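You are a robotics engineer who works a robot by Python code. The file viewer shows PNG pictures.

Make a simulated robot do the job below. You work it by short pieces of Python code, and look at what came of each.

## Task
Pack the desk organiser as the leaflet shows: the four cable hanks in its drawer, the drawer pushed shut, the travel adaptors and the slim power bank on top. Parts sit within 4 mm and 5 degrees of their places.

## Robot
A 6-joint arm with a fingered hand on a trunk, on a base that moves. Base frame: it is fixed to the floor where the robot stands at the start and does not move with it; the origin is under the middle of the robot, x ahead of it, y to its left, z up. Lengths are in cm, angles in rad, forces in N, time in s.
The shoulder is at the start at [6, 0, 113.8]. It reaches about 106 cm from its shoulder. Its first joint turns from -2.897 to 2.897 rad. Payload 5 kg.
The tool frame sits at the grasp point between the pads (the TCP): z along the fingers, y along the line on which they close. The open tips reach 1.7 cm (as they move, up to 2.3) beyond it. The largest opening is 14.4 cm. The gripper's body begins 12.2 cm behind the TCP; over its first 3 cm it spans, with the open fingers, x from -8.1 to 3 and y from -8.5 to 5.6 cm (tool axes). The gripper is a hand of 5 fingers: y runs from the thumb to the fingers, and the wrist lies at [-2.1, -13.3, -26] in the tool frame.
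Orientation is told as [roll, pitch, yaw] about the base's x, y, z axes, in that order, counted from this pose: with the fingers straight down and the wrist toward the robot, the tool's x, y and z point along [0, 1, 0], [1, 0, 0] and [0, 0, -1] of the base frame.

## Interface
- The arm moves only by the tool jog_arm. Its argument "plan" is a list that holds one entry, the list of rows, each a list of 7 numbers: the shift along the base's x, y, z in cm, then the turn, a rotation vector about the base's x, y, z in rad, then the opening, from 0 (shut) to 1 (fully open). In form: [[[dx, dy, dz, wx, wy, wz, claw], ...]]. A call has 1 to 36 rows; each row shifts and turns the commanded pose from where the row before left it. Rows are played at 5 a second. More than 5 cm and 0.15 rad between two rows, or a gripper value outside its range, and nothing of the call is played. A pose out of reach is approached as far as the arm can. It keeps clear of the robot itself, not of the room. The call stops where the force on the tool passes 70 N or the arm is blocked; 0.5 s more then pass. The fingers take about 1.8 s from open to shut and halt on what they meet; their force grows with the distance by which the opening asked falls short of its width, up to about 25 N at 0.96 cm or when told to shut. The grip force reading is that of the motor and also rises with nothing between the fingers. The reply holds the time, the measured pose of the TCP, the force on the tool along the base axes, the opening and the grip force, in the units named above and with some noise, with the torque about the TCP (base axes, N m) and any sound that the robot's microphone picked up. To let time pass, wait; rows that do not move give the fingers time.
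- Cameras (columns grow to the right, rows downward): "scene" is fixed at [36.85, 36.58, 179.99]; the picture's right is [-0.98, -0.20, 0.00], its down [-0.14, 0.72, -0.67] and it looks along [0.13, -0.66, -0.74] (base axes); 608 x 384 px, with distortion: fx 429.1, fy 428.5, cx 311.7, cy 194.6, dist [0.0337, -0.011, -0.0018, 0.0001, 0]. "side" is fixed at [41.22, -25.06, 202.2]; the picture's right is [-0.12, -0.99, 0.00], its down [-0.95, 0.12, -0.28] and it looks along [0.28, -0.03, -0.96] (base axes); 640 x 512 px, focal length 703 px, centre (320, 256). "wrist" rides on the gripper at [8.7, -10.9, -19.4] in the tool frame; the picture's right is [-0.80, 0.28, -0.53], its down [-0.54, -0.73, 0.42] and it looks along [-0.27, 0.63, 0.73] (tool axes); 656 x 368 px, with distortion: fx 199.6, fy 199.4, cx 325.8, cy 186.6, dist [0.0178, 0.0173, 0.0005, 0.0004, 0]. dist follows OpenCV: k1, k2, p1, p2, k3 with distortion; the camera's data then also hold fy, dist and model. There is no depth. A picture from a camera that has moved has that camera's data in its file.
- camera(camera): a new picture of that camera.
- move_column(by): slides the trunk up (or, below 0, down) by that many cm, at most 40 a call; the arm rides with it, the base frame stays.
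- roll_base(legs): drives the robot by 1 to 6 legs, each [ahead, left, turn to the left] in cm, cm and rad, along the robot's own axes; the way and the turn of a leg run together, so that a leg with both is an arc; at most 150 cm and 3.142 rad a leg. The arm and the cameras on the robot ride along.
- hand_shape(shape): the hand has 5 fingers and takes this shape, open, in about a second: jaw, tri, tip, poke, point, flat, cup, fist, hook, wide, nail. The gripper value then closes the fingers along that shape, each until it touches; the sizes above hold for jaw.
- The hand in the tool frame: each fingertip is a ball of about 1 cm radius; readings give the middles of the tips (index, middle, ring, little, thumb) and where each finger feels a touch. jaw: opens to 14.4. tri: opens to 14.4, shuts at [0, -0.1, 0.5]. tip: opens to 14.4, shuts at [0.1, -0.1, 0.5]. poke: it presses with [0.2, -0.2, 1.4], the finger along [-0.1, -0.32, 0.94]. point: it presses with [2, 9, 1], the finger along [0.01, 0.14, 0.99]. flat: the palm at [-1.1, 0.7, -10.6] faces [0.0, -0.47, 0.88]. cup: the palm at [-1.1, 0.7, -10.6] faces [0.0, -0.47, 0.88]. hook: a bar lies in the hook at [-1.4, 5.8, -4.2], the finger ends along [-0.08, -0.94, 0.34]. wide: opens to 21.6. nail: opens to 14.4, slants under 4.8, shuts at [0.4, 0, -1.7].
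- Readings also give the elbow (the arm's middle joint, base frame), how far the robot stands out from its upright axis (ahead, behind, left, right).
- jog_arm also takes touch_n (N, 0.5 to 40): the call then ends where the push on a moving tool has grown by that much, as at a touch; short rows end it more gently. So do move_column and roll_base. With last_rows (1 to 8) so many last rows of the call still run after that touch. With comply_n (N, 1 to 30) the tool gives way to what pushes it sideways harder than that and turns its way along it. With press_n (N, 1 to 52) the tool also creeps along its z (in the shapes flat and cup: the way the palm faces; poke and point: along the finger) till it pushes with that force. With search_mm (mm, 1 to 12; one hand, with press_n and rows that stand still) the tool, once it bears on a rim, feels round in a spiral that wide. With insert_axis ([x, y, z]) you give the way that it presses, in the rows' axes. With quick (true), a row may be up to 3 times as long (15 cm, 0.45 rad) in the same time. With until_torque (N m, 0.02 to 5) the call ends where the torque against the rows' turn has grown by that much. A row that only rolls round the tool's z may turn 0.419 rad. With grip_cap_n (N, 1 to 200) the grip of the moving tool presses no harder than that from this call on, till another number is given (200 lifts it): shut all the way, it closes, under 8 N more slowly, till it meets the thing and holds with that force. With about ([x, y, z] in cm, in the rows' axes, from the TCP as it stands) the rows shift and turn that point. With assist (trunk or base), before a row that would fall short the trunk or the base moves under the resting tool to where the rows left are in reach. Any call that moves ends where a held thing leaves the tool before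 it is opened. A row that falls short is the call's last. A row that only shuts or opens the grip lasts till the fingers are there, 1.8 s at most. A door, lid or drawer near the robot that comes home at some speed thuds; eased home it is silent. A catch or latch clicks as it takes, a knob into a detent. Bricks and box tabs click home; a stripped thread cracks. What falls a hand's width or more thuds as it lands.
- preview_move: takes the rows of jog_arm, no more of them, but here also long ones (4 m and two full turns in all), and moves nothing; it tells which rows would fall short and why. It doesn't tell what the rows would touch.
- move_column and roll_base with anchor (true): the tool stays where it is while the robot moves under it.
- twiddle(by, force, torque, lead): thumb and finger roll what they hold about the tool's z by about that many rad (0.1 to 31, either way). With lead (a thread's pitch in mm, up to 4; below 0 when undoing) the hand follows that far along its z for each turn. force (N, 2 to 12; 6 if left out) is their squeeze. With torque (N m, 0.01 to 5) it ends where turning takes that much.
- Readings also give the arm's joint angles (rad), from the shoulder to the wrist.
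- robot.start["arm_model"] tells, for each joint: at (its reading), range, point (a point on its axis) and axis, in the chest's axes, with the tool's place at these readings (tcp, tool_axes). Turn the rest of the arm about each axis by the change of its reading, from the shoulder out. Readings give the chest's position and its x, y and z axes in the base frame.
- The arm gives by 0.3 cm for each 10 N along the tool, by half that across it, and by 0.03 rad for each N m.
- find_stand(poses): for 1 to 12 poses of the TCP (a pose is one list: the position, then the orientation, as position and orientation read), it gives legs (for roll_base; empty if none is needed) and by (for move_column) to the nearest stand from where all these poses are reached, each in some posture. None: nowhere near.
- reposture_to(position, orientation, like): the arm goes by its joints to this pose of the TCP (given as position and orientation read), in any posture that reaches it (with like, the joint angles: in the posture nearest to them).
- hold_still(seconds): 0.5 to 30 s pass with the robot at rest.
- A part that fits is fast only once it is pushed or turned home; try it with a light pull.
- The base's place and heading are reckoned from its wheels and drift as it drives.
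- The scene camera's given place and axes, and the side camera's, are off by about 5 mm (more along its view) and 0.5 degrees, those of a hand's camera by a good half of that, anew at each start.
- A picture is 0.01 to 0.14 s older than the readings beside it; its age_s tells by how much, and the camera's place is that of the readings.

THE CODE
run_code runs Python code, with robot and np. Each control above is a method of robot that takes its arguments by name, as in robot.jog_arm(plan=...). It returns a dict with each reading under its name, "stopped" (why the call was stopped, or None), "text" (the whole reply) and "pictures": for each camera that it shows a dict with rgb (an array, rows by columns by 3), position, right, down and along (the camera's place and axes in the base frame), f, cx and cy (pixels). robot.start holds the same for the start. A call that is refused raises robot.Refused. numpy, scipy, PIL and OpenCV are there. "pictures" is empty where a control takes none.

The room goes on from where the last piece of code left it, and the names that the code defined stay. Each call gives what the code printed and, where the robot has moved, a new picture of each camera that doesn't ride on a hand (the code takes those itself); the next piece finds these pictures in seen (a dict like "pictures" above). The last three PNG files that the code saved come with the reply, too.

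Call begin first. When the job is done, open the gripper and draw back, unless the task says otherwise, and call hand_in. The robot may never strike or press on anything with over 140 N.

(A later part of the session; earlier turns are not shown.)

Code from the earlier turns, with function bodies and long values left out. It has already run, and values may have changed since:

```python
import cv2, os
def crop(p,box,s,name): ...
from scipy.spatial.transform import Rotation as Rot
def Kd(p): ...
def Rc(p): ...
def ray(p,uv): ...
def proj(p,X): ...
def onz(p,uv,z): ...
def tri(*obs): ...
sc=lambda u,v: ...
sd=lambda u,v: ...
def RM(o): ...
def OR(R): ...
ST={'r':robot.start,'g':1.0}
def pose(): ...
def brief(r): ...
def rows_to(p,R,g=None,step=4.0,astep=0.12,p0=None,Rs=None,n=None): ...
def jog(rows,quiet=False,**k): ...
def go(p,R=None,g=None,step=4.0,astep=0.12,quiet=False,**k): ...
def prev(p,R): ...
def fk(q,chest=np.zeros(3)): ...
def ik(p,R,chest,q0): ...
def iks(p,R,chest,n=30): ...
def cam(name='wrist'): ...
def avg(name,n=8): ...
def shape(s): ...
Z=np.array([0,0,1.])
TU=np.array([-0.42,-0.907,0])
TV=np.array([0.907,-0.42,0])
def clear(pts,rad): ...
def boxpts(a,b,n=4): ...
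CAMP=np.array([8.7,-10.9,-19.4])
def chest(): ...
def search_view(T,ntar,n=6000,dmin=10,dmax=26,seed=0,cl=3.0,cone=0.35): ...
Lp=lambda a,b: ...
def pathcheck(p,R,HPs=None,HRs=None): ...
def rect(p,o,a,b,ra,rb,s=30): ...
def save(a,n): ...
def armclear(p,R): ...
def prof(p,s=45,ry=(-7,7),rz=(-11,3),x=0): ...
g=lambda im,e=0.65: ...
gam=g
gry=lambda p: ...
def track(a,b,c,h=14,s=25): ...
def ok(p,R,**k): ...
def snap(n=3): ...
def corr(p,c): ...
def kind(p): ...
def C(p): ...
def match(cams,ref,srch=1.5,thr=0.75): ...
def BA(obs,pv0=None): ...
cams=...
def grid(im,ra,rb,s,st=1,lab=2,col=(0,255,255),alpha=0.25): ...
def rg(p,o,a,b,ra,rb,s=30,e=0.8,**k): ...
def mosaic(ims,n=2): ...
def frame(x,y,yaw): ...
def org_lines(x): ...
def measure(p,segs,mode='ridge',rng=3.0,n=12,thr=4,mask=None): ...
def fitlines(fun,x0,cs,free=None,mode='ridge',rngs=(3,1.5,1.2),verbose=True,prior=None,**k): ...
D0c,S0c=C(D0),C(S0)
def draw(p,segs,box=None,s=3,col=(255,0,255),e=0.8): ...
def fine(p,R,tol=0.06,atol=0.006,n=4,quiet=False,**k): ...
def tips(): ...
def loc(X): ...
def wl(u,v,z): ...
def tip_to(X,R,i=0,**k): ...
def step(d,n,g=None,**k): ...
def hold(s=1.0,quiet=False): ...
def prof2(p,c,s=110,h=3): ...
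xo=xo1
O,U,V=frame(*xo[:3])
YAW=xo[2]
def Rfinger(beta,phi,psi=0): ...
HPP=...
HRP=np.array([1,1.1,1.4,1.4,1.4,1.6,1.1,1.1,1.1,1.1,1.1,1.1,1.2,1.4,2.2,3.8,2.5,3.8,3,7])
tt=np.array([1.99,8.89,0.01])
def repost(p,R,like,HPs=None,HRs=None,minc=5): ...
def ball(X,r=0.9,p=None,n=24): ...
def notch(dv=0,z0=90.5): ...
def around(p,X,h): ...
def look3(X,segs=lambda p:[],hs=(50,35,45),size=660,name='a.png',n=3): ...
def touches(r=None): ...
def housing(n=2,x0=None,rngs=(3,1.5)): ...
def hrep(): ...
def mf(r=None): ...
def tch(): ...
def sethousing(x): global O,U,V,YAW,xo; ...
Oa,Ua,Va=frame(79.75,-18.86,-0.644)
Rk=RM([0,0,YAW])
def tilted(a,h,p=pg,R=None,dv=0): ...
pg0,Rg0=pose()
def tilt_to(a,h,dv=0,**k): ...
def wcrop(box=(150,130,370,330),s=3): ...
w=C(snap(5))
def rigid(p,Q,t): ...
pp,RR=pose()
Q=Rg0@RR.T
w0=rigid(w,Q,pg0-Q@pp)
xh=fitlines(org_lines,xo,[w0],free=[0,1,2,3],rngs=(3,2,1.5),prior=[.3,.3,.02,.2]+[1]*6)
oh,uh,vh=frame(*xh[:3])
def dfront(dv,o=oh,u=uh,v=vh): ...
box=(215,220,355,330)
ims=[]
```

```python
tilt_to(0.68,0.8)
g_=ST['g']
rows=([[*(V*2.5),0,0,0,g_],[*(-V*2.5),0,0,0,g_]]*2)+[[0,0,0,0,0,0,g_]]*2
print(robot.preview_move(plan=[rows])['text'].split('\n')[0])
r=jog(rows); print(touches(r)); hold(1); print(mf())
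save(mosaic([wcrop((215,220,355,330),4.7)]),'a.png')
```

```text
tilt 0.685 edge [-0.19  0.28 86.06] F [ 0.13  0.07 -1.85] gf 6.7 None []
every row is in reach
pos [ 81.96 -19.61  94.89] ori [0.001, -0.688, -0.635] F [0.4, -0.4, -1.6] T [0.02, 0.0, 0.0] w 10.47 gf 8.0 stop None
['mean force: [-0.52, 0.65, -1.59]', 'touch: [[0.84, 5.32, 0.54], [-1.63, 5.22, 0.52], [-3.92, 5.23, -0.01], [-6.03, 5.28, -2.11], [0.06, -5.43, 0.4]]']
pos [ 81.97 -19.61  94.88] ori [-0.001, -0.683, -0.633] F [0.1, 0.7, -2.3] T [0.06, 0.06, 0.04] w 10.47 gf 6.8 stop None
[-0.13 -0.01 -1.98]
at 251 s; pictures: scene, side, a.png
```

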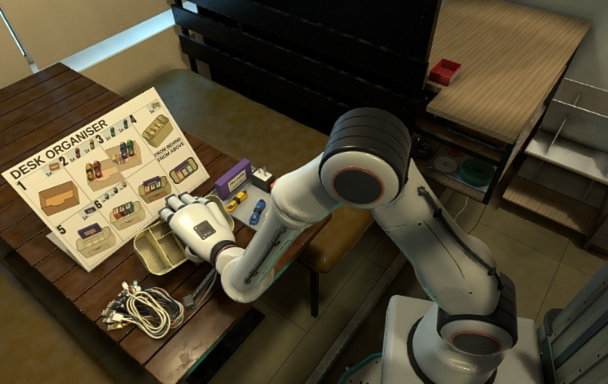

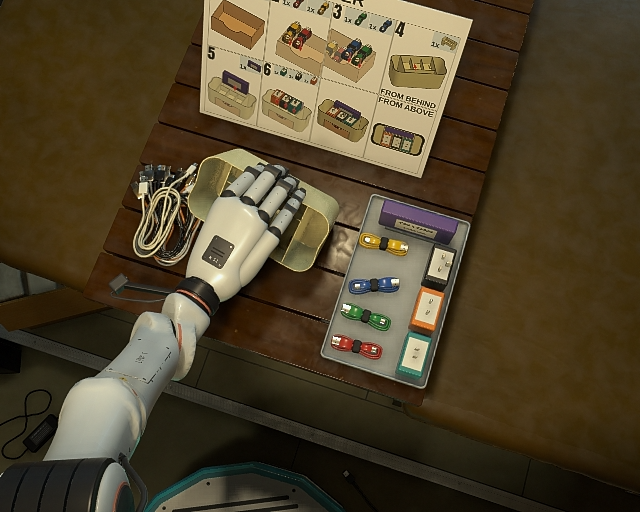

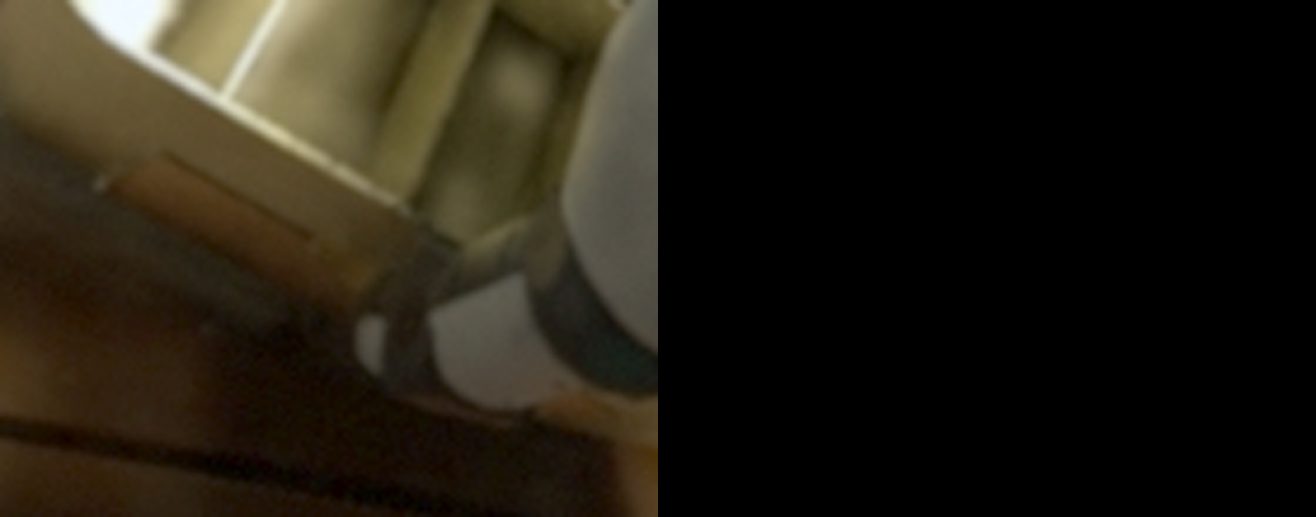

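```python
for a,dv in [(0.5,-0.3),(0.25,-1.2),(0.0,-2.0)]: tilt_to(a,0.8,dv)
r=step(-Z*1.2,12,touch_n=2.5); hold(0.7); print(mf(),pose()[0]-pg0)
save(rg(cams[18],Oa+0.15*Va,Ua,Z,(3,10),(84,88),180,e=0.5),'a.png')
```

```text
tilt 0.501 edge [-0.03 -0.07 85.86] F [ 0.21  0.42 -1.85] gf 7.0 None []
tilt 0.249 edge [-0.06 -0.89 85.99] F [-0.07  0.22 -1.9 ] gf 7.3 None []
tilt 0.005 edge [ 0.05 -1.57 85.99] F [ 0.09 -0.01 -1.99] gf 7.0 None []
pos [ 84.93 -21.74  92.59] ori [-0.003, -0.004, -0.636] F [-0.2, 0.2, -1.2] T [-0.12, 0.0, 0.0] w 10.41 gf 7.4 stop stopped in row 9: the force on the tool changed by as much as was asked; the commanded pose now lies on the row's line, as far along as the tool got
pos [ 84.93 -21.69  92.6 ] ori [-0.001, -0.006, -0.636] F [0.3, -0.5, -0.6] T [-0.05, -0.03, 0.03] w 10.59 gf 7.3 stop None
[ 0.16  0.53 -0.57] [-1.65  1.19  0.27]
at 263 s; pictures: scene, side, a.png
```

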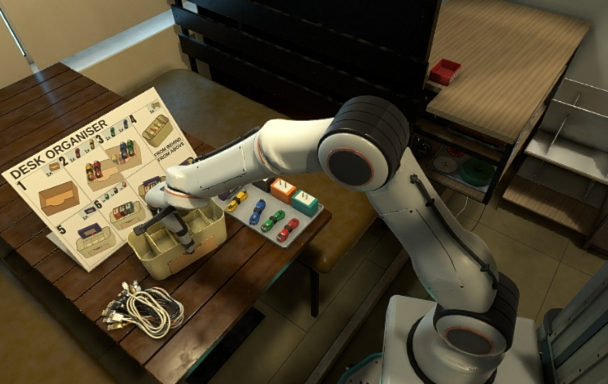

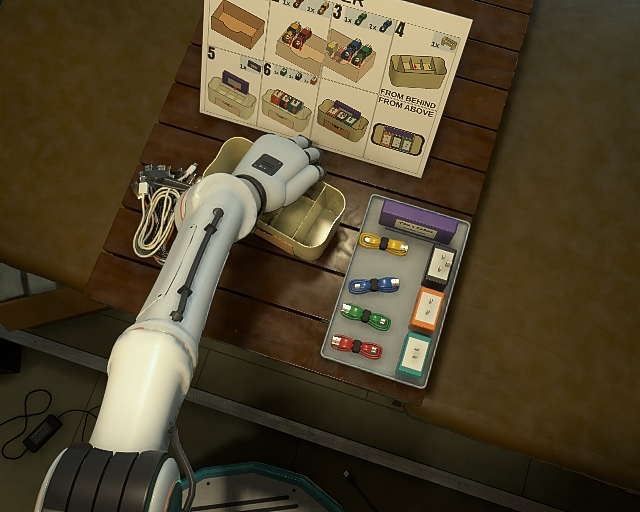

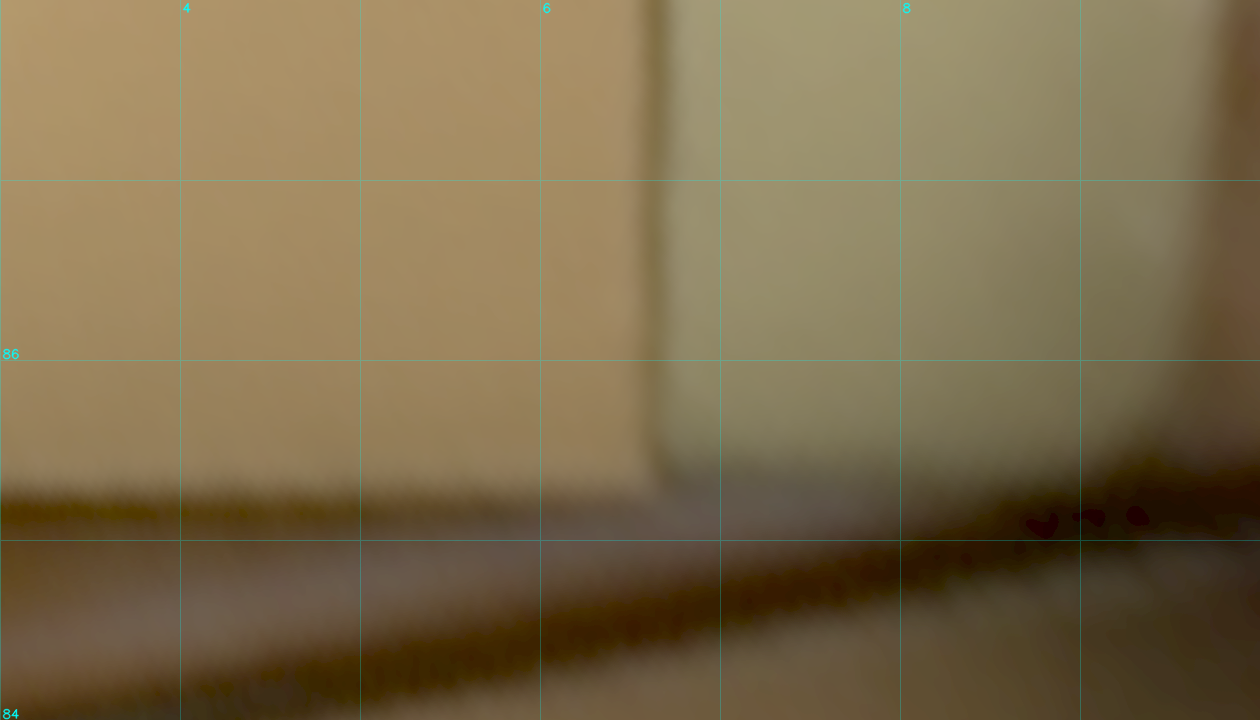

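```python
for i in range(3):
    step(-Z*0.1,1,quiet=True); hold(0.6,True); print(mf(),pose()[0][2])
    if mf()[2]>0.3: break
for g_ in [0.74,0.78,0.85,0.95]: jog([[0,0,0,0,0,0,g_]],quiet=True)
hold(0.6); print(tch(),loc(tips()))
step(Z*12,6); 
go(wl(6,-16,106),Rk,step=3)
x0=xo.copy(); x0[:2]-=2.0*V[:2]
x,d=housing(5,x0,rngs=(5,3,1.5)); sethousing(x); print(xo[:3])
sc_=C(avg('scene',6)); w=C(snap(4))
ims=[rg(p_,o_+0.2*v_,u_,Z,(-8,8),(84,93),41,e=0.7) for p_,o_,u_,v_ in [(S0c,Oa,Ua,Va),(sc_,O,U,V),(D0c,Oa,Ua,Va),(d,O,U,V),(cams[9],Oa,Ua,Va),(w,O,U,V)]]
save(mosaic(ims),'a.png')
```

```text
[-0.57 -0.68  1.31] 92.56
pos [ 84.95 -21.84  92.36] ori [-0.001, -0.004, -0.636] F [0.0, -0.2, 1.1] T [0.0, 0.0, 0.0] w 13.68 gf 0.0 stop None
touch: [-, -, -, -, [0.12, -5.95, -2.64]] [[-1.43 10.97 91.66]
 [ 0.99 11.41 91.79]
 [ 3.3  11.43 92.36]
 [ 5.47 11.41 94.86]
 [-0.65 -4.43 91.93]]
pos [ 85.01 -21.85 104.42] ori [-0.001, -0.004, -0.636] F [0.5, 0.2, -0.8] T [0.03, 0.03, 0.01] w 13.68 gf 0.0 stop None
pos [ 65.34 -15.44 106.1 ] ori [0.0, 0.002, -0.636] F [0.1, 0.4, 0.3] T [-0.02, 0.01, 0.02] w 13.68 gf 0.0 stop None
[ 79.9  -18.89  -0.66]
at 274 s; pictures: scene, side, a.png
```

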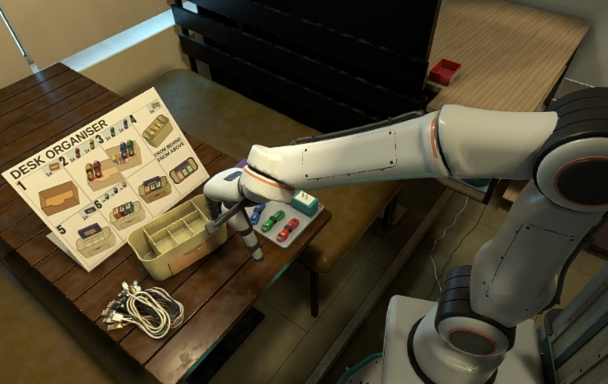

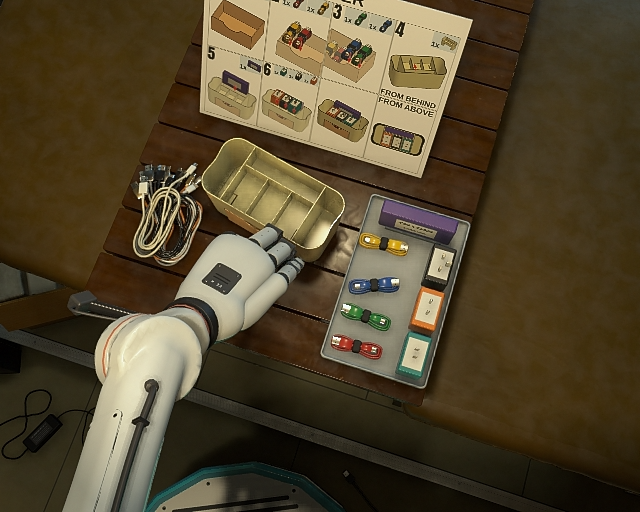

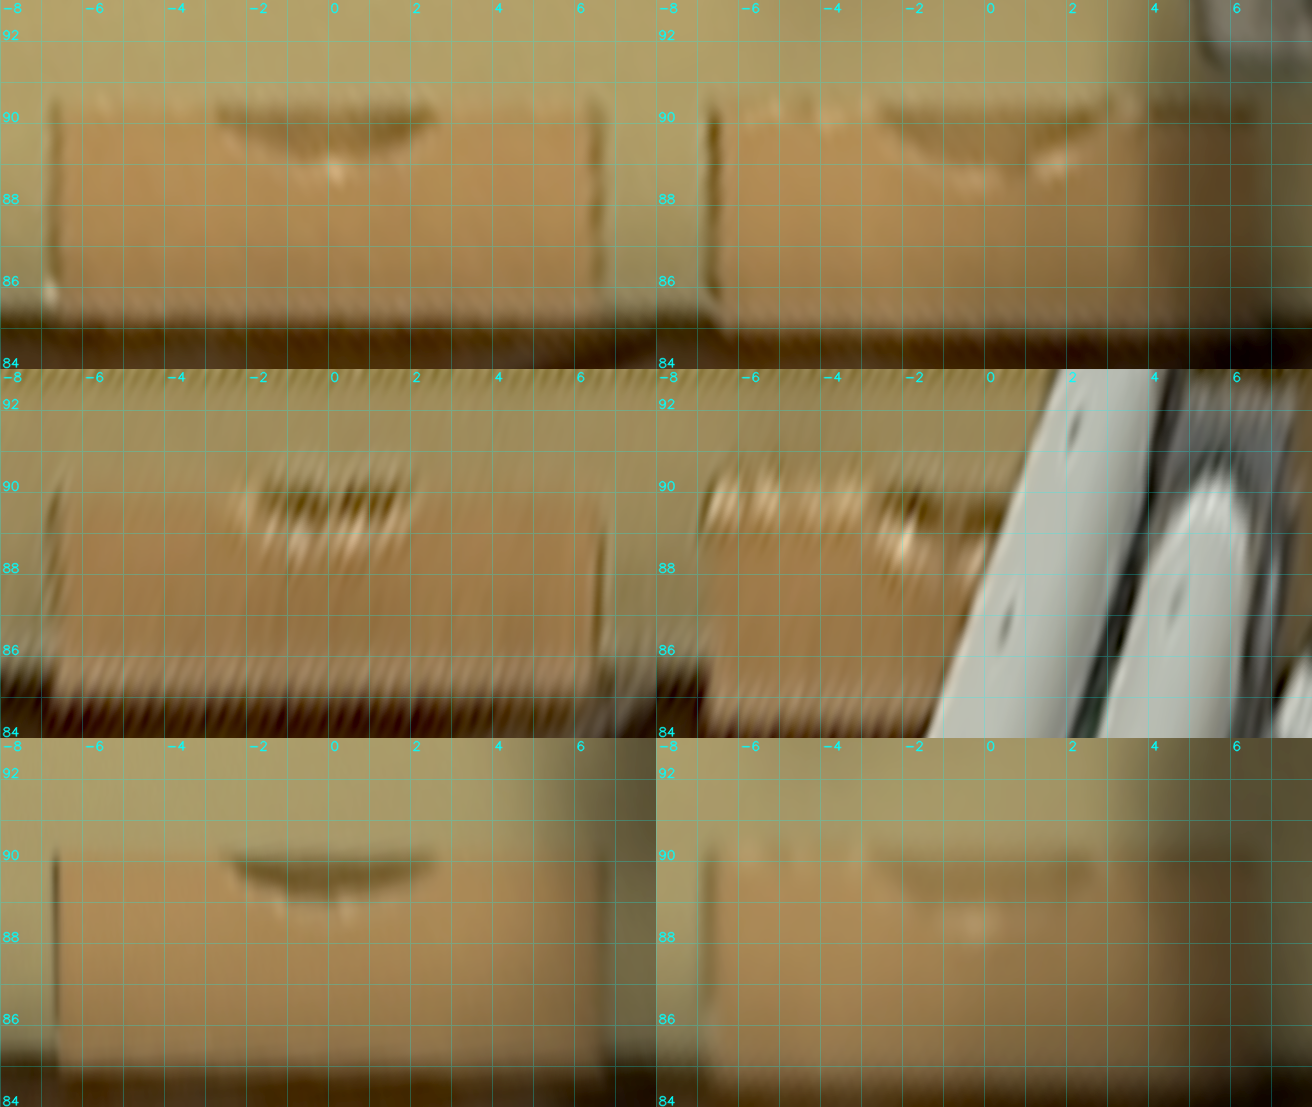

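```python
Rk=RM([0,0,YAW]); Rn=Rot.from_rotvec(U*0.18).as_matrix()@Rk
go(wl(2,-17,100),Rn,step=2.5)
shape('point'); jog([[0,0,0,0,0,0,1.0]]*3,grip_cap_n=200); hold(1.5,True); print(ST['r']['fingertips'][0])
p=tip_to(wl(0,-3,90.2),Rn); assert ok(p,Rn); print(pathcheck(p,Rn,HPP,HRP)); go(p,Rn,step=2); hold(0.6,True)
fine(tip_to(wl(0,-1.8,89.85),Rn),Rn); print(loc(tips())[0],ST['r']['fingertips'][0])
for vv in [-1.3,-1.05,-0.9]:
    fine(tip_to(wl(0,vv,89.85),Rn),Rn,quiet=True,n=2,tol=0.08); hold(0.6,True); print(loc(tips())[0],ST['r']['fingertips'][0],mf(),tch(),hrep())
ps=look3(wl(0,0,89.8),lambda p:ball(tips()[0],p=p)+notch(),hs=(30,22,28))
```

```text
pos [ 65.33 -10.02  99.95] ori [-0.004, -0.182, -0.659] F [0.9, -0.1, -0.5] T [0.02, 0.01, 0.01] w 13.68 gf 0.0 stop None
pos [ 65.34 -10.02  99.96] ori [-0.002, -0.178, -0.658] F [0.3, 0.0, 0.4] T [0.0, 0.02, -0.01] w 13.63 gf 0.1 stop None
[1.98, 8.79, 0.0]
[ 3.2  22.24  5.79 22.34 21.01 11.73  5.03]
pos [ 69.51 -13.16  88.63] ori [-0.002, -0.177, -0.658] F [0.1, 0.5, 1.2] T [-0.01, 0.0, -0.05] w 13.63 gf 0.0 stop None
pos [ 70.24 -13.94  88.25] ori [-0.004, -0.178, -0.658] F [0.6, 0.0, 0.2] T [0.01, 0.0, 0.0] w 13.63 gf 0.0 stop None
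   err [-0.19  0.12 -0.03] [-0.002, 0.004, 0.001] it 3
[ 0.01 -2.02 89.8 ] [1.98, 8.79, 0.0]
[-0.   -1.26 89.84] [1.98, 8.79, 0.0] [ 0.18 -0.07  0.13] None housing du -0.01 dv -0.01 dyaw -0.001
[-0.05 -0.99 89.77] [1.98, 8.79, 0.0] [0.05 0.25 0.05] None housing du -0.01 dv -0.01 dyaw -0.001
[-0.11 -1.09 89.76] [1.98, 8.79, 0.0] [ 0.16 -0.06 -0.24] None housing du -0.00 dv -0.01 dyaw -0.001
at 289 s; pictures: scene, side, a.png
```

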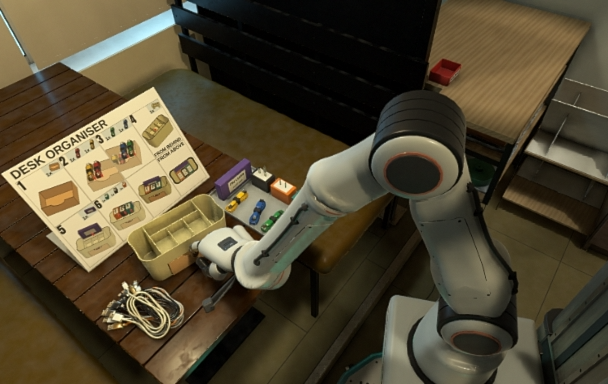

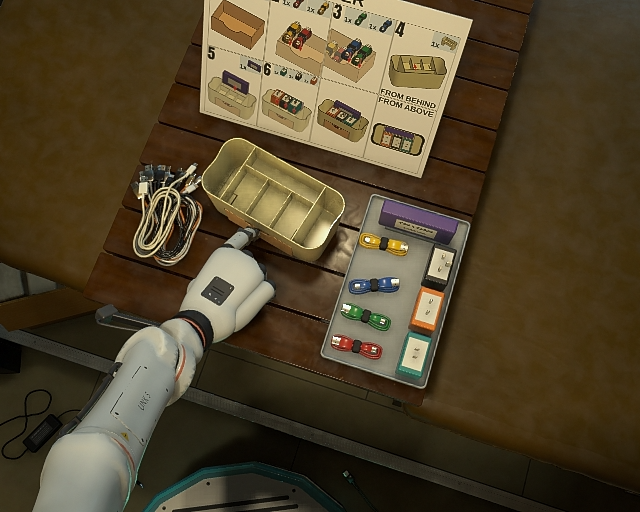

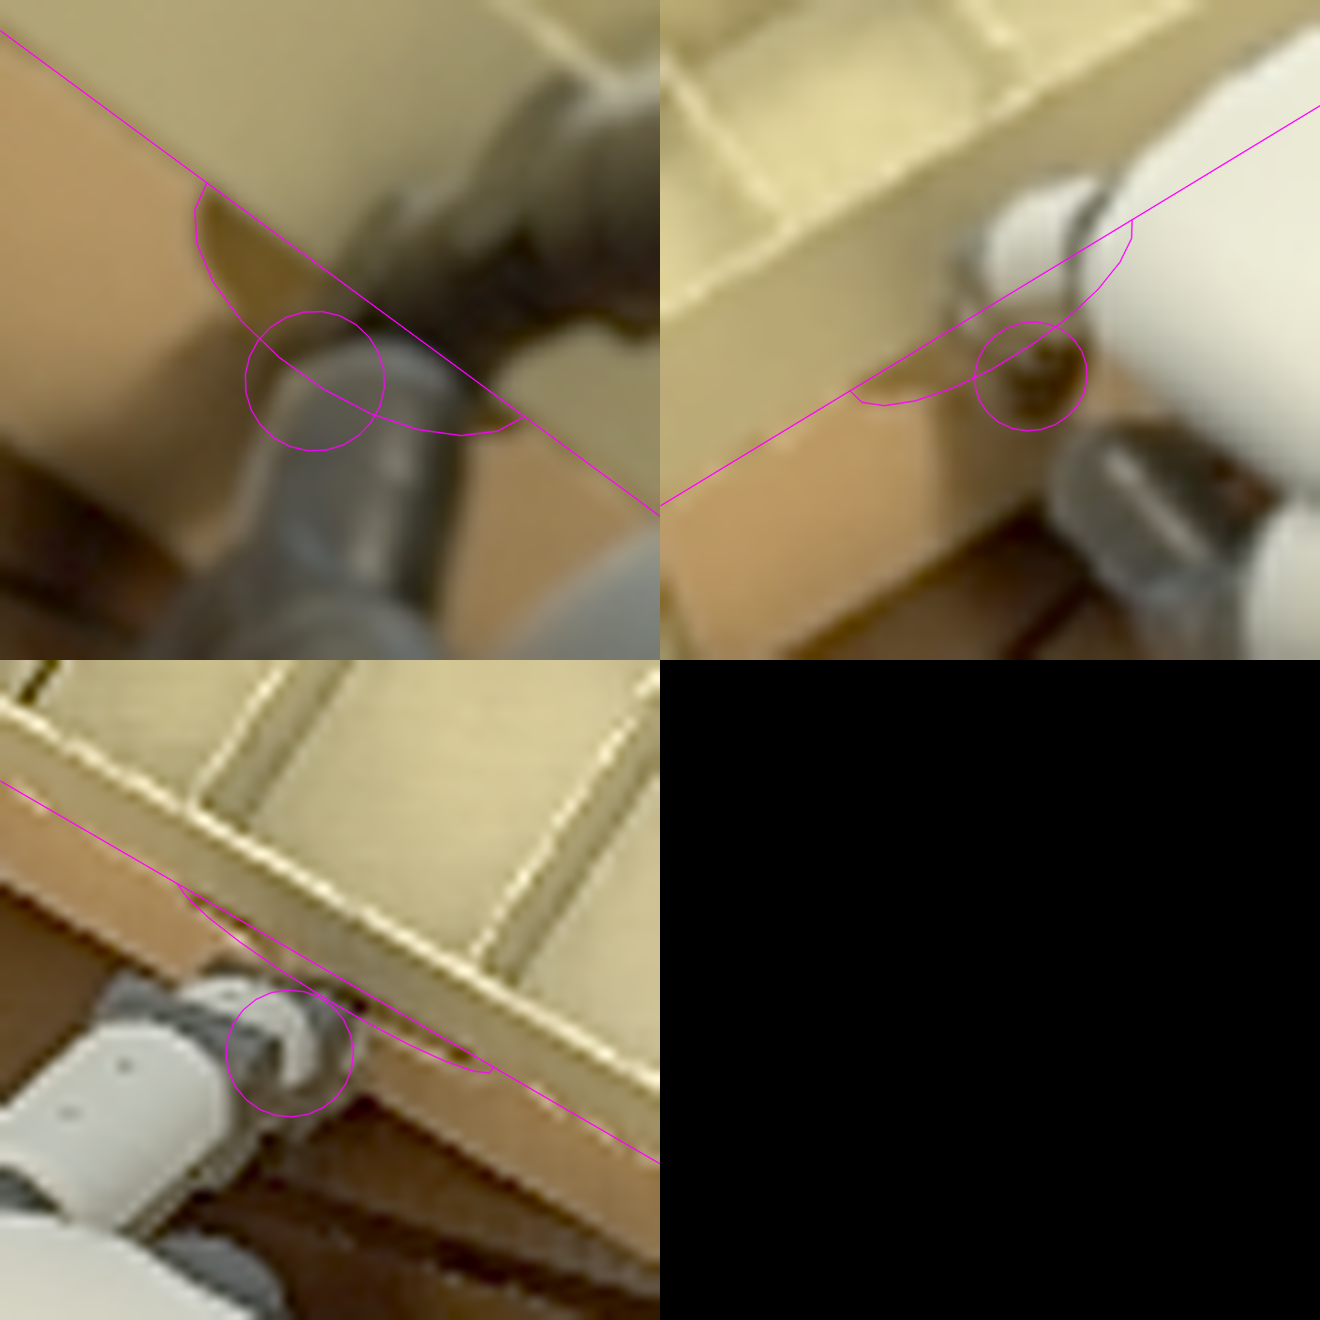

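```python
def st(): 
    h=hrep(); print(loc(tips())[0],ST['r']['fingertips'][0],mf(),tch(),h); return float(h.split()[4])
for i in range(6):
    step(V*0.12,1,quiet=True); hold(0.6,True); dv=st()
    if dv>0.03 or tch() or loc(tips())[0][1]>-0.6: break
print('down')
for i in range(6):
    step(-Z*0.2,1,quiet=True); hold(0.6,True); dv=st()
    if mf()[2]>1.5 or loc(tips())[0][2]<88.95: break
```

```text
[-0.04 -0.96 89.98] [1.98, 8.79, 0.0] [-0.03  0.35 -0.14] None housing du -0.00 dv -0.01 dyaw -0.001
[-0.04 -0.74 90.01] [2.0, 8.8, -0.04] [ 0.08 -0.09 -0.54] touch: [[1.98, 9.84, -0.43], -, -, -, -] housing du -0.00 dv 0.03 dyaw -0.001
down
[-0.01 -0.52 89.73] [2.04, 8.96, -0.09] [ 0.02  0.25 -0.14] None housing du -0.00 dv 0.06 dyaw -0.001
[-0.15 -0.5  89.62] [2.04, 8.96, -0.09] [-0.2   0.18  0.4 ] touch: [[2.56, 9.57, 0.83], -, -, -, -] housing du -0.00 dv 0.06 dyaw -0.001
[-0.04 -0.55 89.47] [1.99, 8.96, 0.02] [ 0.34 -0.31  2.64] touch: [[2.64, 9.72, 0.72], -, -, -, -] housing du -0.00 dv 0.06 dyaw -0.001
at 295 s; pictures: scene, side
```

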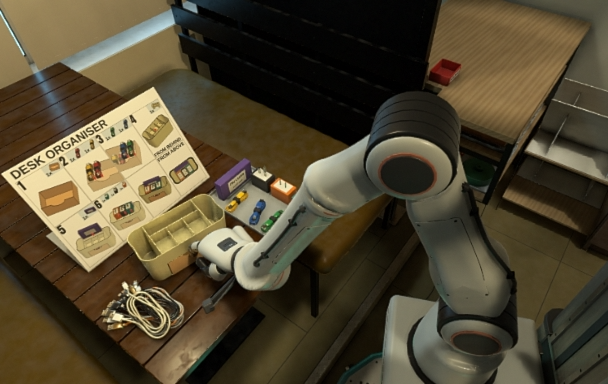

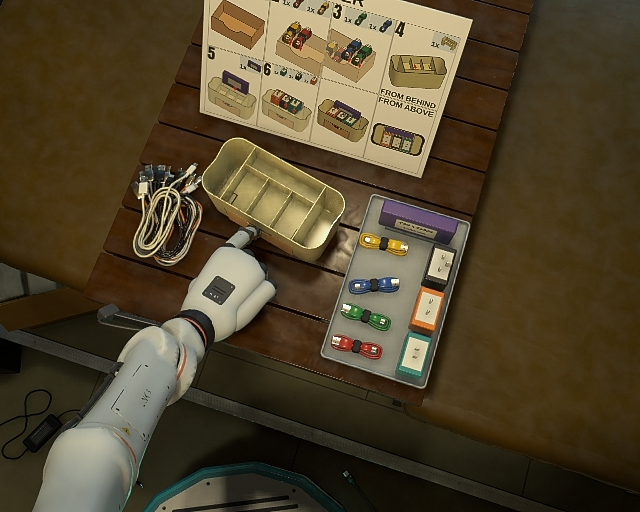

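```python
for i in range(4):
    r=step(-V*0.3-Z*0.03,1,quiet=True); print(r['ft_force'],[l for l in touches(r) if 'touch' not in l]); hold(0.5,True); st()
ps=look3(wl(0,0,89.8),lambda p:notch(),hs=(45,30,40))
```

```text
[0.8, 0.4, 0.4] []
[-0.18 -0.9  89.45] [2.0, 8.95, 0.0] [-0.15  0.65  1.68] touch: [[1.76, 9.81, 0.68], -, -, -, -] housing du -0.00 dv 0.05 dyaw -0.001
[0.1, 0.1, 0.0] []
[ 0.09 -1.21 89.33] [1.97, 8.94, -0.04] [ 0.25 -0.01 -0.14] None housing du -0.00 dv 0.06 dyaw -0.001
[-0.3, -0.4, 0.4] []
[ 0.04 -1.5  89.24] [1.97, 8.94, -0.04] [-0.42 -0.15 -0.4 ] None housing du -0.00 dv 0.06 dyaw -0.001
[-1.2, -0.2, -0.9] []
[-0.1  -1.76 89.19] [1.97, 8.94, -0.04] [-0.07  0.2  -0.06] None housing du -0.00 dv 0.06 dyaw -0.001
at 301 s; pictures: scene, side, a.png
```

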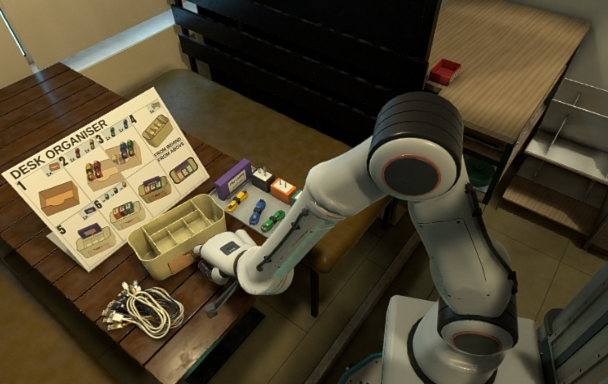

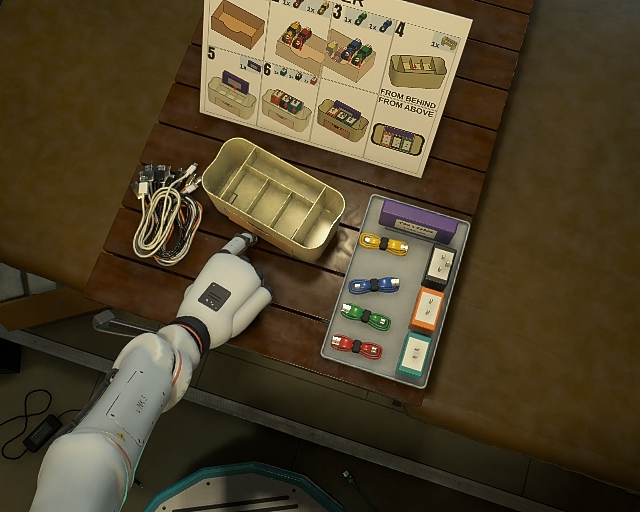

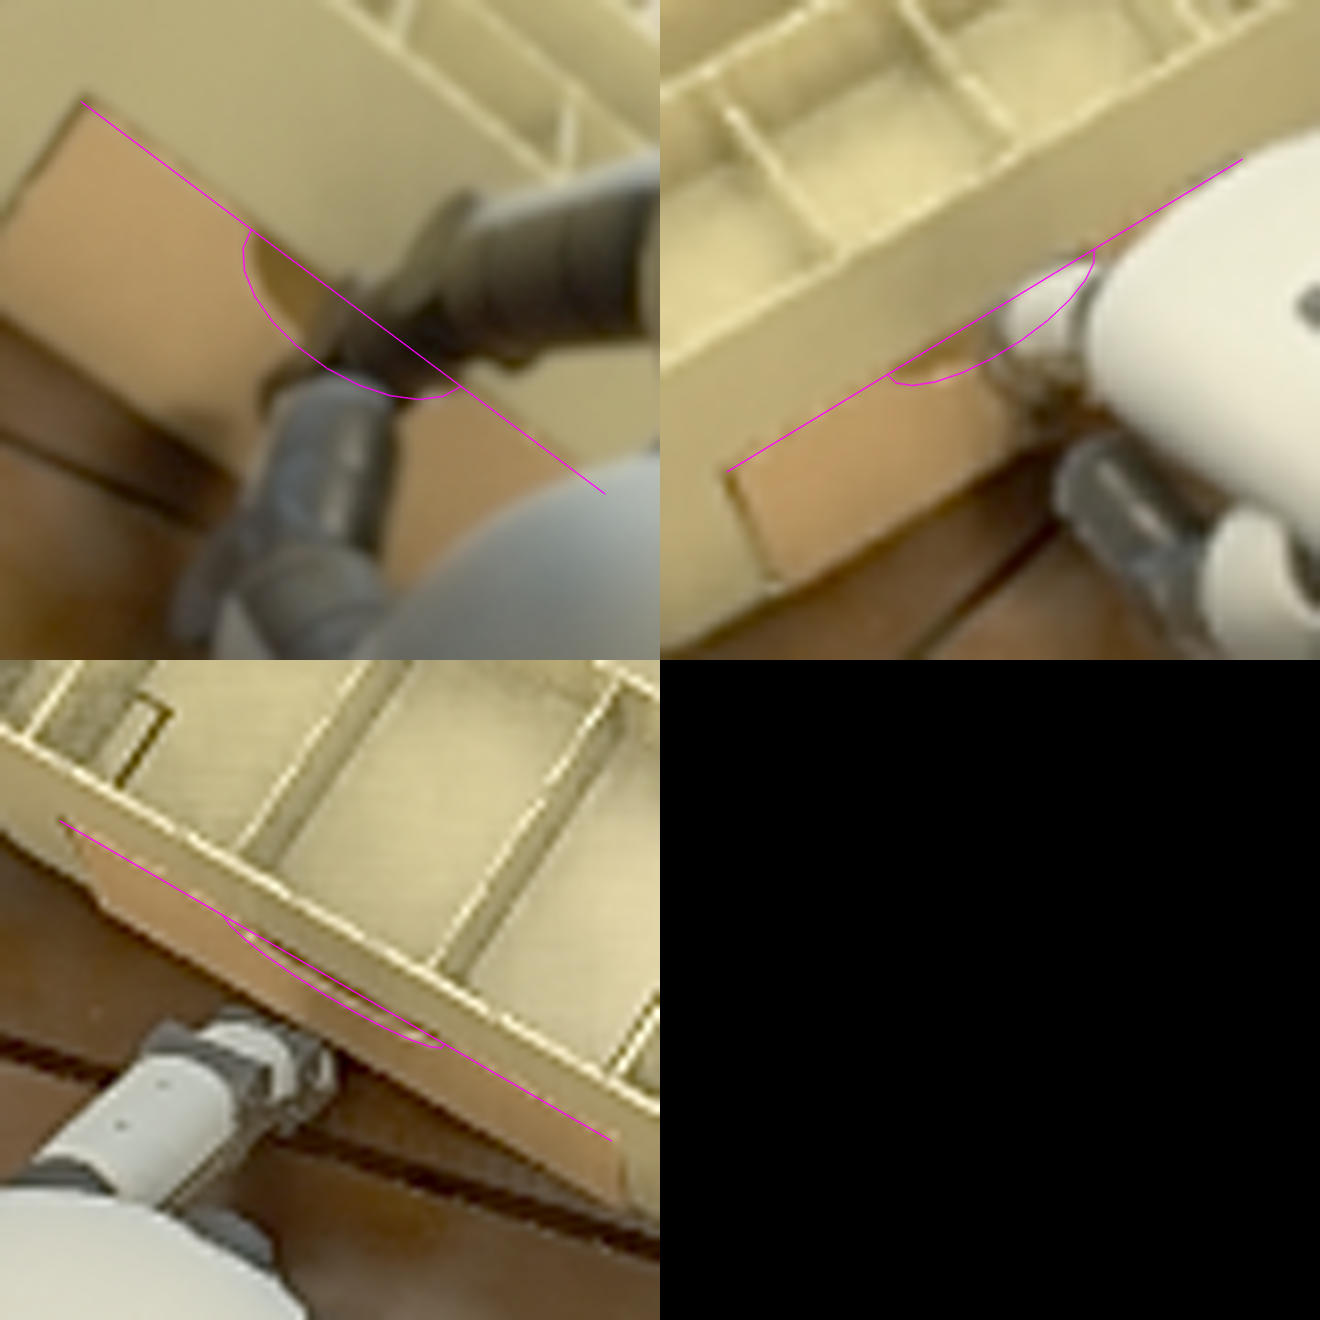

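```python
x,d=housing(3); sethousing(x)
for beta,phi,psi in [(0.42,-80,0.5),(0.42,-90,0.55),(0.45,-80,0.45),(0.45,-75,0.4),(0.42,-85,0.5)]:
    R=Rfinger(beta,np.radians(phi),psi); p=wl(0,-0.3,89.7)-R@tt
    q,e=ik(p,R,chest(),[0.63,0.54,0,2.19,-0.66,-1.08,-0.8]); pts=fk(q,chest())[2]
    print(beta,phi,psi,clear(HPP@R.T+p,HRP),q,round(e,2),clear(np.vstack([np.linspace(pts[3],pts[5],8),pts[6]]),6.5).min().round(1),'cam',R@CAMP+p,'thumbIP',loc(R@HPP[12]+p))
```

```text
0.42 -80 0.5 [ 0.69 19.75  3.87  9.58 14.61  1.8   8.59] [ 0.65  0.56  0.    2.24 -0.62 -1.18 -0.66] 0.0 7.6 cam [ 52.04 -25.29  91.87] thumbIP [ 7.43 -2.52 90.54]
0.42 -90 0.55 [ 0.42 19.69  4.53  7.33 14.39  2.76  8.68] [ 0.65  0.53  0.    2.2  -0.78 -1.1  -0.75] 0.0 9.3 cam [ 53.07 -28.1   93.71] thumbIP [ 7.47 -1.72 91.43]
0.45 -80 0.45 [ 0.73 19.79  4.51 11.13 14.95  2.89  8.5 ] [ 0.62  0.53  0.    2.27 -0.57 -1.12 -0.68] 0.0 8.3 cam [ 51.82 -23.91  92.65] thumbIP [ 7.3  -2.87 90.71]
0.45 -75 0.4 [ 0.8  19.84  3.86 11.78 15.29  3.43  8.4 ] [ 0.6   0.54  0.    2.31 -0.44 -1.17 -0.65] 0.0 7.5 cam [ 51.42 -21.64  91.83] thumbIP [ 7.1  -3.48 90.28]
0.42 -85 0.5 [ 0.67 19.75  4.5   9.36 14.75  2.27  8.59] [ 0.64  0.54  0.    2.24 -0.66 -1.13 -0.72] 0.0 8.4 cam [ 52.32 -26.06  92.76] thumbIP [ 7.43 -2.3  90.98]
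at 301 s; pictures: none, as the robot has not moved
```

```python
step(-V*2,2,quiet=True); p=pose()[0]+Z*20; assert ok(p,Rn); go(p,Rn,step=3)
Rf=Rfinger(0.45,np.radians(-80),0.45)
repost(wl(0,-3.5,104)-Rf@tt,Rf,[0.62,0.1,0,2.35,-0.57,-0.7,-0.68])
hold(1,True)
p=tip_to(wl(0,-3,89.9),Rf); assert ok(p,Rf); print(pathcheck(p,Rf,HPP,HRP))
go(p,Rf,step=1.5,touch_n=5); hold(0.6,True); fine(tip_to(wl(0,-1.3,89.72),Rf),Rf,tol=0.1); hold(0.6,True); st()
ps=look3(wl(0,0,89.8),lambda p:ball(tips()[0],p=p)+notch(),hs=(45,40,50))
```

```text
pos [ 68.56 -12.71 107.56] ori [0.003, -0.174, -0.66] F [0.4, 0.3, -0.5] T [0.01, -0.01, 0.01] w 13.64 gf 0.0 stop None
joint path clearance 9.8 [ 0.62  0.08  0.    2.38 -0.89 -0.9  -0.37]
pos [ 73.15 -24.68 105.73] ori [-1.087, -0.001, 0.986] F [0.6, -0.7, 0.5] T [-0.05, -0.01, 0.01] w 13.64 gf 0.0 stop None
[0.62, 0.073, 0.0, 2.375, -0.899, -0.887, -0.36]
[ 3.39 22.36  4.67 12.88 17.22  4.87  7.96]
pos [ 73.52 -24.97  91.51] ori [-1.093, -0.006, 0.984] F [0.9, -0.1, -0.6] T [-0.03, 0.03, 0.0] w 13.64 gf 0.0 stop None
pos [ 74.65 -26.11  91.44] ori [-1.094, -0.001, 0.984] F [0.3, 0.0, 0.9] T [-0.04, 0.02, 0.01] w 13.64 gf 0.1 stop None
   err [-0.09 -0.02  0.02] [-0.004, -0.002, 0.002] it 3
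[ 0.09 -1.36 89.72] [1.97, 8.94, -0.04] [-0.24  0.09  0.4 ] None housing du 0.01 dv 0.00 dyaw 0.001
at 318 s; pictures: scene, side, a.png
```

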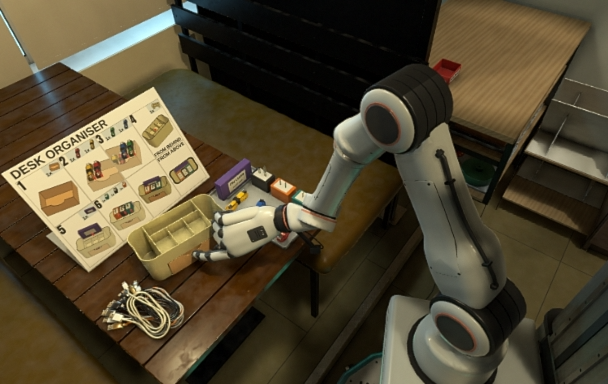

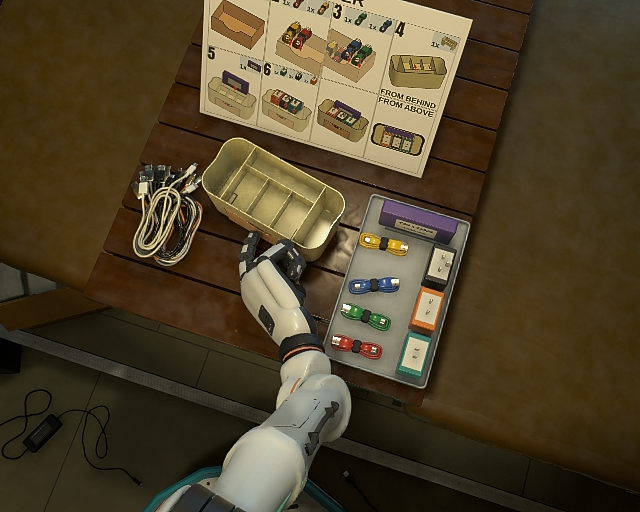

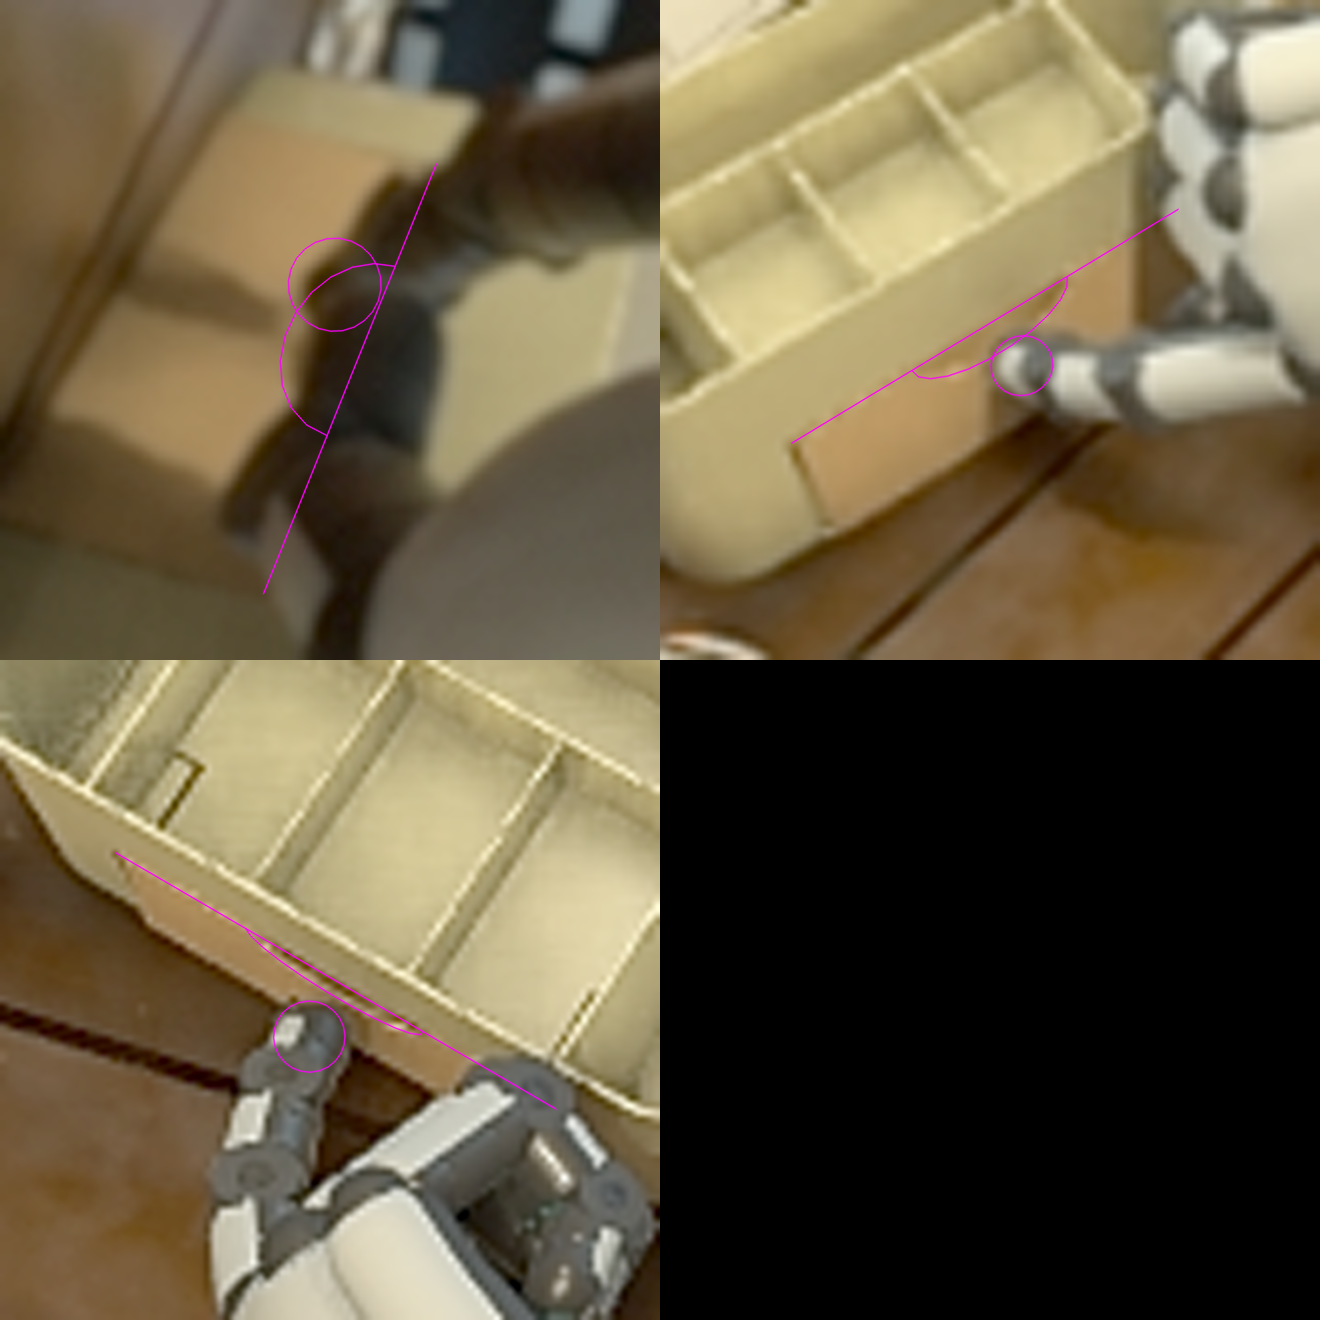

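```python
fine(tip_to(wl(0,-0.75,89.82),Rf),Rf,tol=0.08,quiet=True); hold(0.6,True); st()
for i in range(6):
    z=loc(tips())[0][2]
    step(V*0.12+Z*(89.8-z)*0.5,1,quiet=True); hold(0.6,True); dv=st()
    if dv>0.02 or tch() or loc(tips())[0][1]>-0.3: break
print('down')
r=step(-Z*0.4,1,quiet=True); print(r['ft_force'],tch(),loc(tips())[0]); hold(0.5,True); st()
```

```text
[ 0.03 -0.72 89.95] [1.97, 8.94, -0.04] [ 0.24  0.28 -0.51] None housing du 0.00 dv 0.00 dyaw 0.001
[-0.06 -0.69 89.68] [1.97, 8.94, -0.04] [-0.08  0.08 -0.35] None housing du 0.00 dv 0.00 dyaw 0.001
[-0.02 -0.53 89.85] [1.97, 8.94, -0.04] [ 0.34 -0.05 -0.1 ] None housing du 0.00 dv 0.00 dyaw 0.000
[-0.16 -0.48 89.84] [1.97, 8.94, -0.04] [-0.4   0.14 -0.17] None housing du 0.00 dv 0.00 dyaw 0.001
[-0.05 -0.07 89.86] [1.81, 8.94, 0.07] [ 0.35 -0.26  0.02] touch: [[1.42, 8.83, 0.27], -, -, -, -] housing du 0.02 dv 0.06 dyaw 0.001
down
[-0.4, 0.4, 1.8] touch: [[2.03, 8.82, 0.88], -, -, -, -] [ 0.06 -0.34 89.72]
[-0.07 -0.4  89.32] [1.99, 8.97, -0.14] [ 0.02 -0.4   0.88] None housing du 0.04 dv 0.09 dyaw 0.003
at 326 s; pictures: scene, side
```

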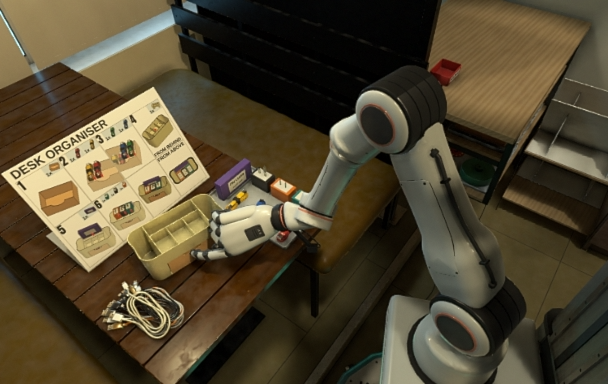

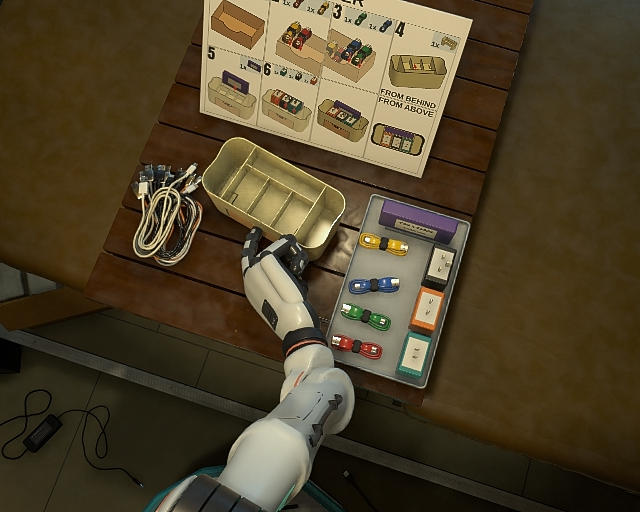

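```python
step(-V*2.5,3); p=pose()[0]+Z*16; assert ok(p,Rf); go(p,Rf,step=3)
HP,HR=np.vstack([HPP,[[2,8.9,0]]]),np.r_[HRP,1.0]
T=np.array([59.04,-33.11,86.4]); n_=-TV+0.2*Z; n_/=np.linalg.norm(n_)
vh_=search_view(T,n_,30000,dmin=9,dmax=25,cl=3.0,cone=0.12)
```

```text
pos [ 73.66 -25.19  91.19] ori [-1.092, 0.0, 0.985] F [0.5, 0.6, -1.0] T [-0.01, 0.03, 0.02] w 13.65 gf 0.0 stop None
pos [ 73.65 -25.26 107.36] ori [-1.09, -0.002, 0.984] F [0.2, -0.2, -0.8] T [0.0, -0.02, -0.01] w 13.65 gf 0.0 stop None
6.5 13.0 [ 60.23 -46.57  98.35] [-0.92 -1.07  0.11] [-1.19  0.3 ] [ 0.97  0.79  0.    2.34  0.53 -2.36  0.47]
7.0 14.0 [ 56.82 -46.77  97.17] [-0.41 -1.27 -0.45] [-1.14  0.5 ] [ 0.95  0.89  0.    2.35  1.04 -2.75  1.05]
7.1 14.0 [ 58.   -46.13  98.7 ] [-0.92 -1.08  0.02] [-1.2   0.29] [ 0.93  0.78  0.    2.4   0.74 -2.48  0.55]
at 329 s; pictures: scene, side
```

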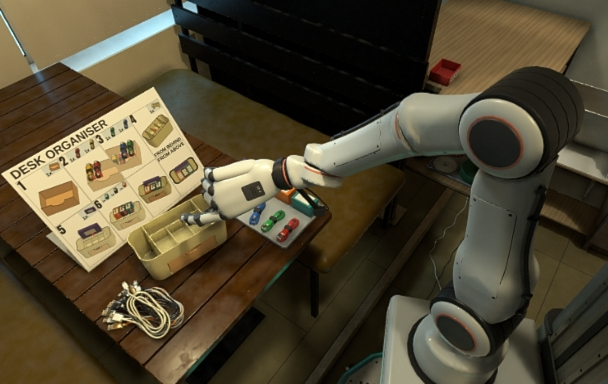

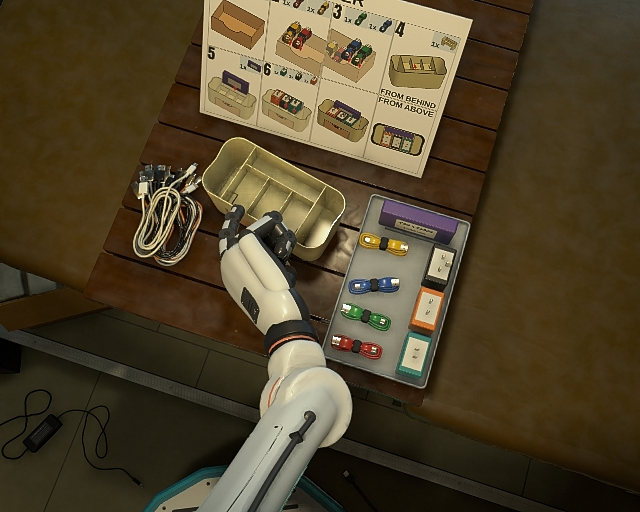

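```python
crop(ps[0],(0,0,656,368),2,'a.png')
HK={'red':np.array([59.04,-33.11,0]),'green':np.array([63.72,-35.21,0]),'blue':np.array([68.86,-37.45,0]),'yellow':np.array([75.73,-39.93,0])}
ims=[]
for p_,k in [(ps[0],'red'),(ps[0],'green'),(cams[18],'yellow'),(cams[17],'yellow')]:
    print(k,p_['position'],proj(p_,HK[k]+86.4*Z))
    ims.append(rg(p_,HK[k]-0.2*TV,TU,Z,(-6,6),(84,90),55,e=0.7))
save(mosaic(ims),'b.png')
```

```text
red [ 51.03 -23.52  93.  ] [[ 70.59 427.32]]
green [ 51.03 -23.52  93.  ] [[170.69 371.88]]
yellow [67.25 -6.78 98.91] [[236.78 156.57]]
yellow [ 67.08  -6.44 109.37] [[174.35 179.02]]
at 329 s; pictures: a.png, b.png
```

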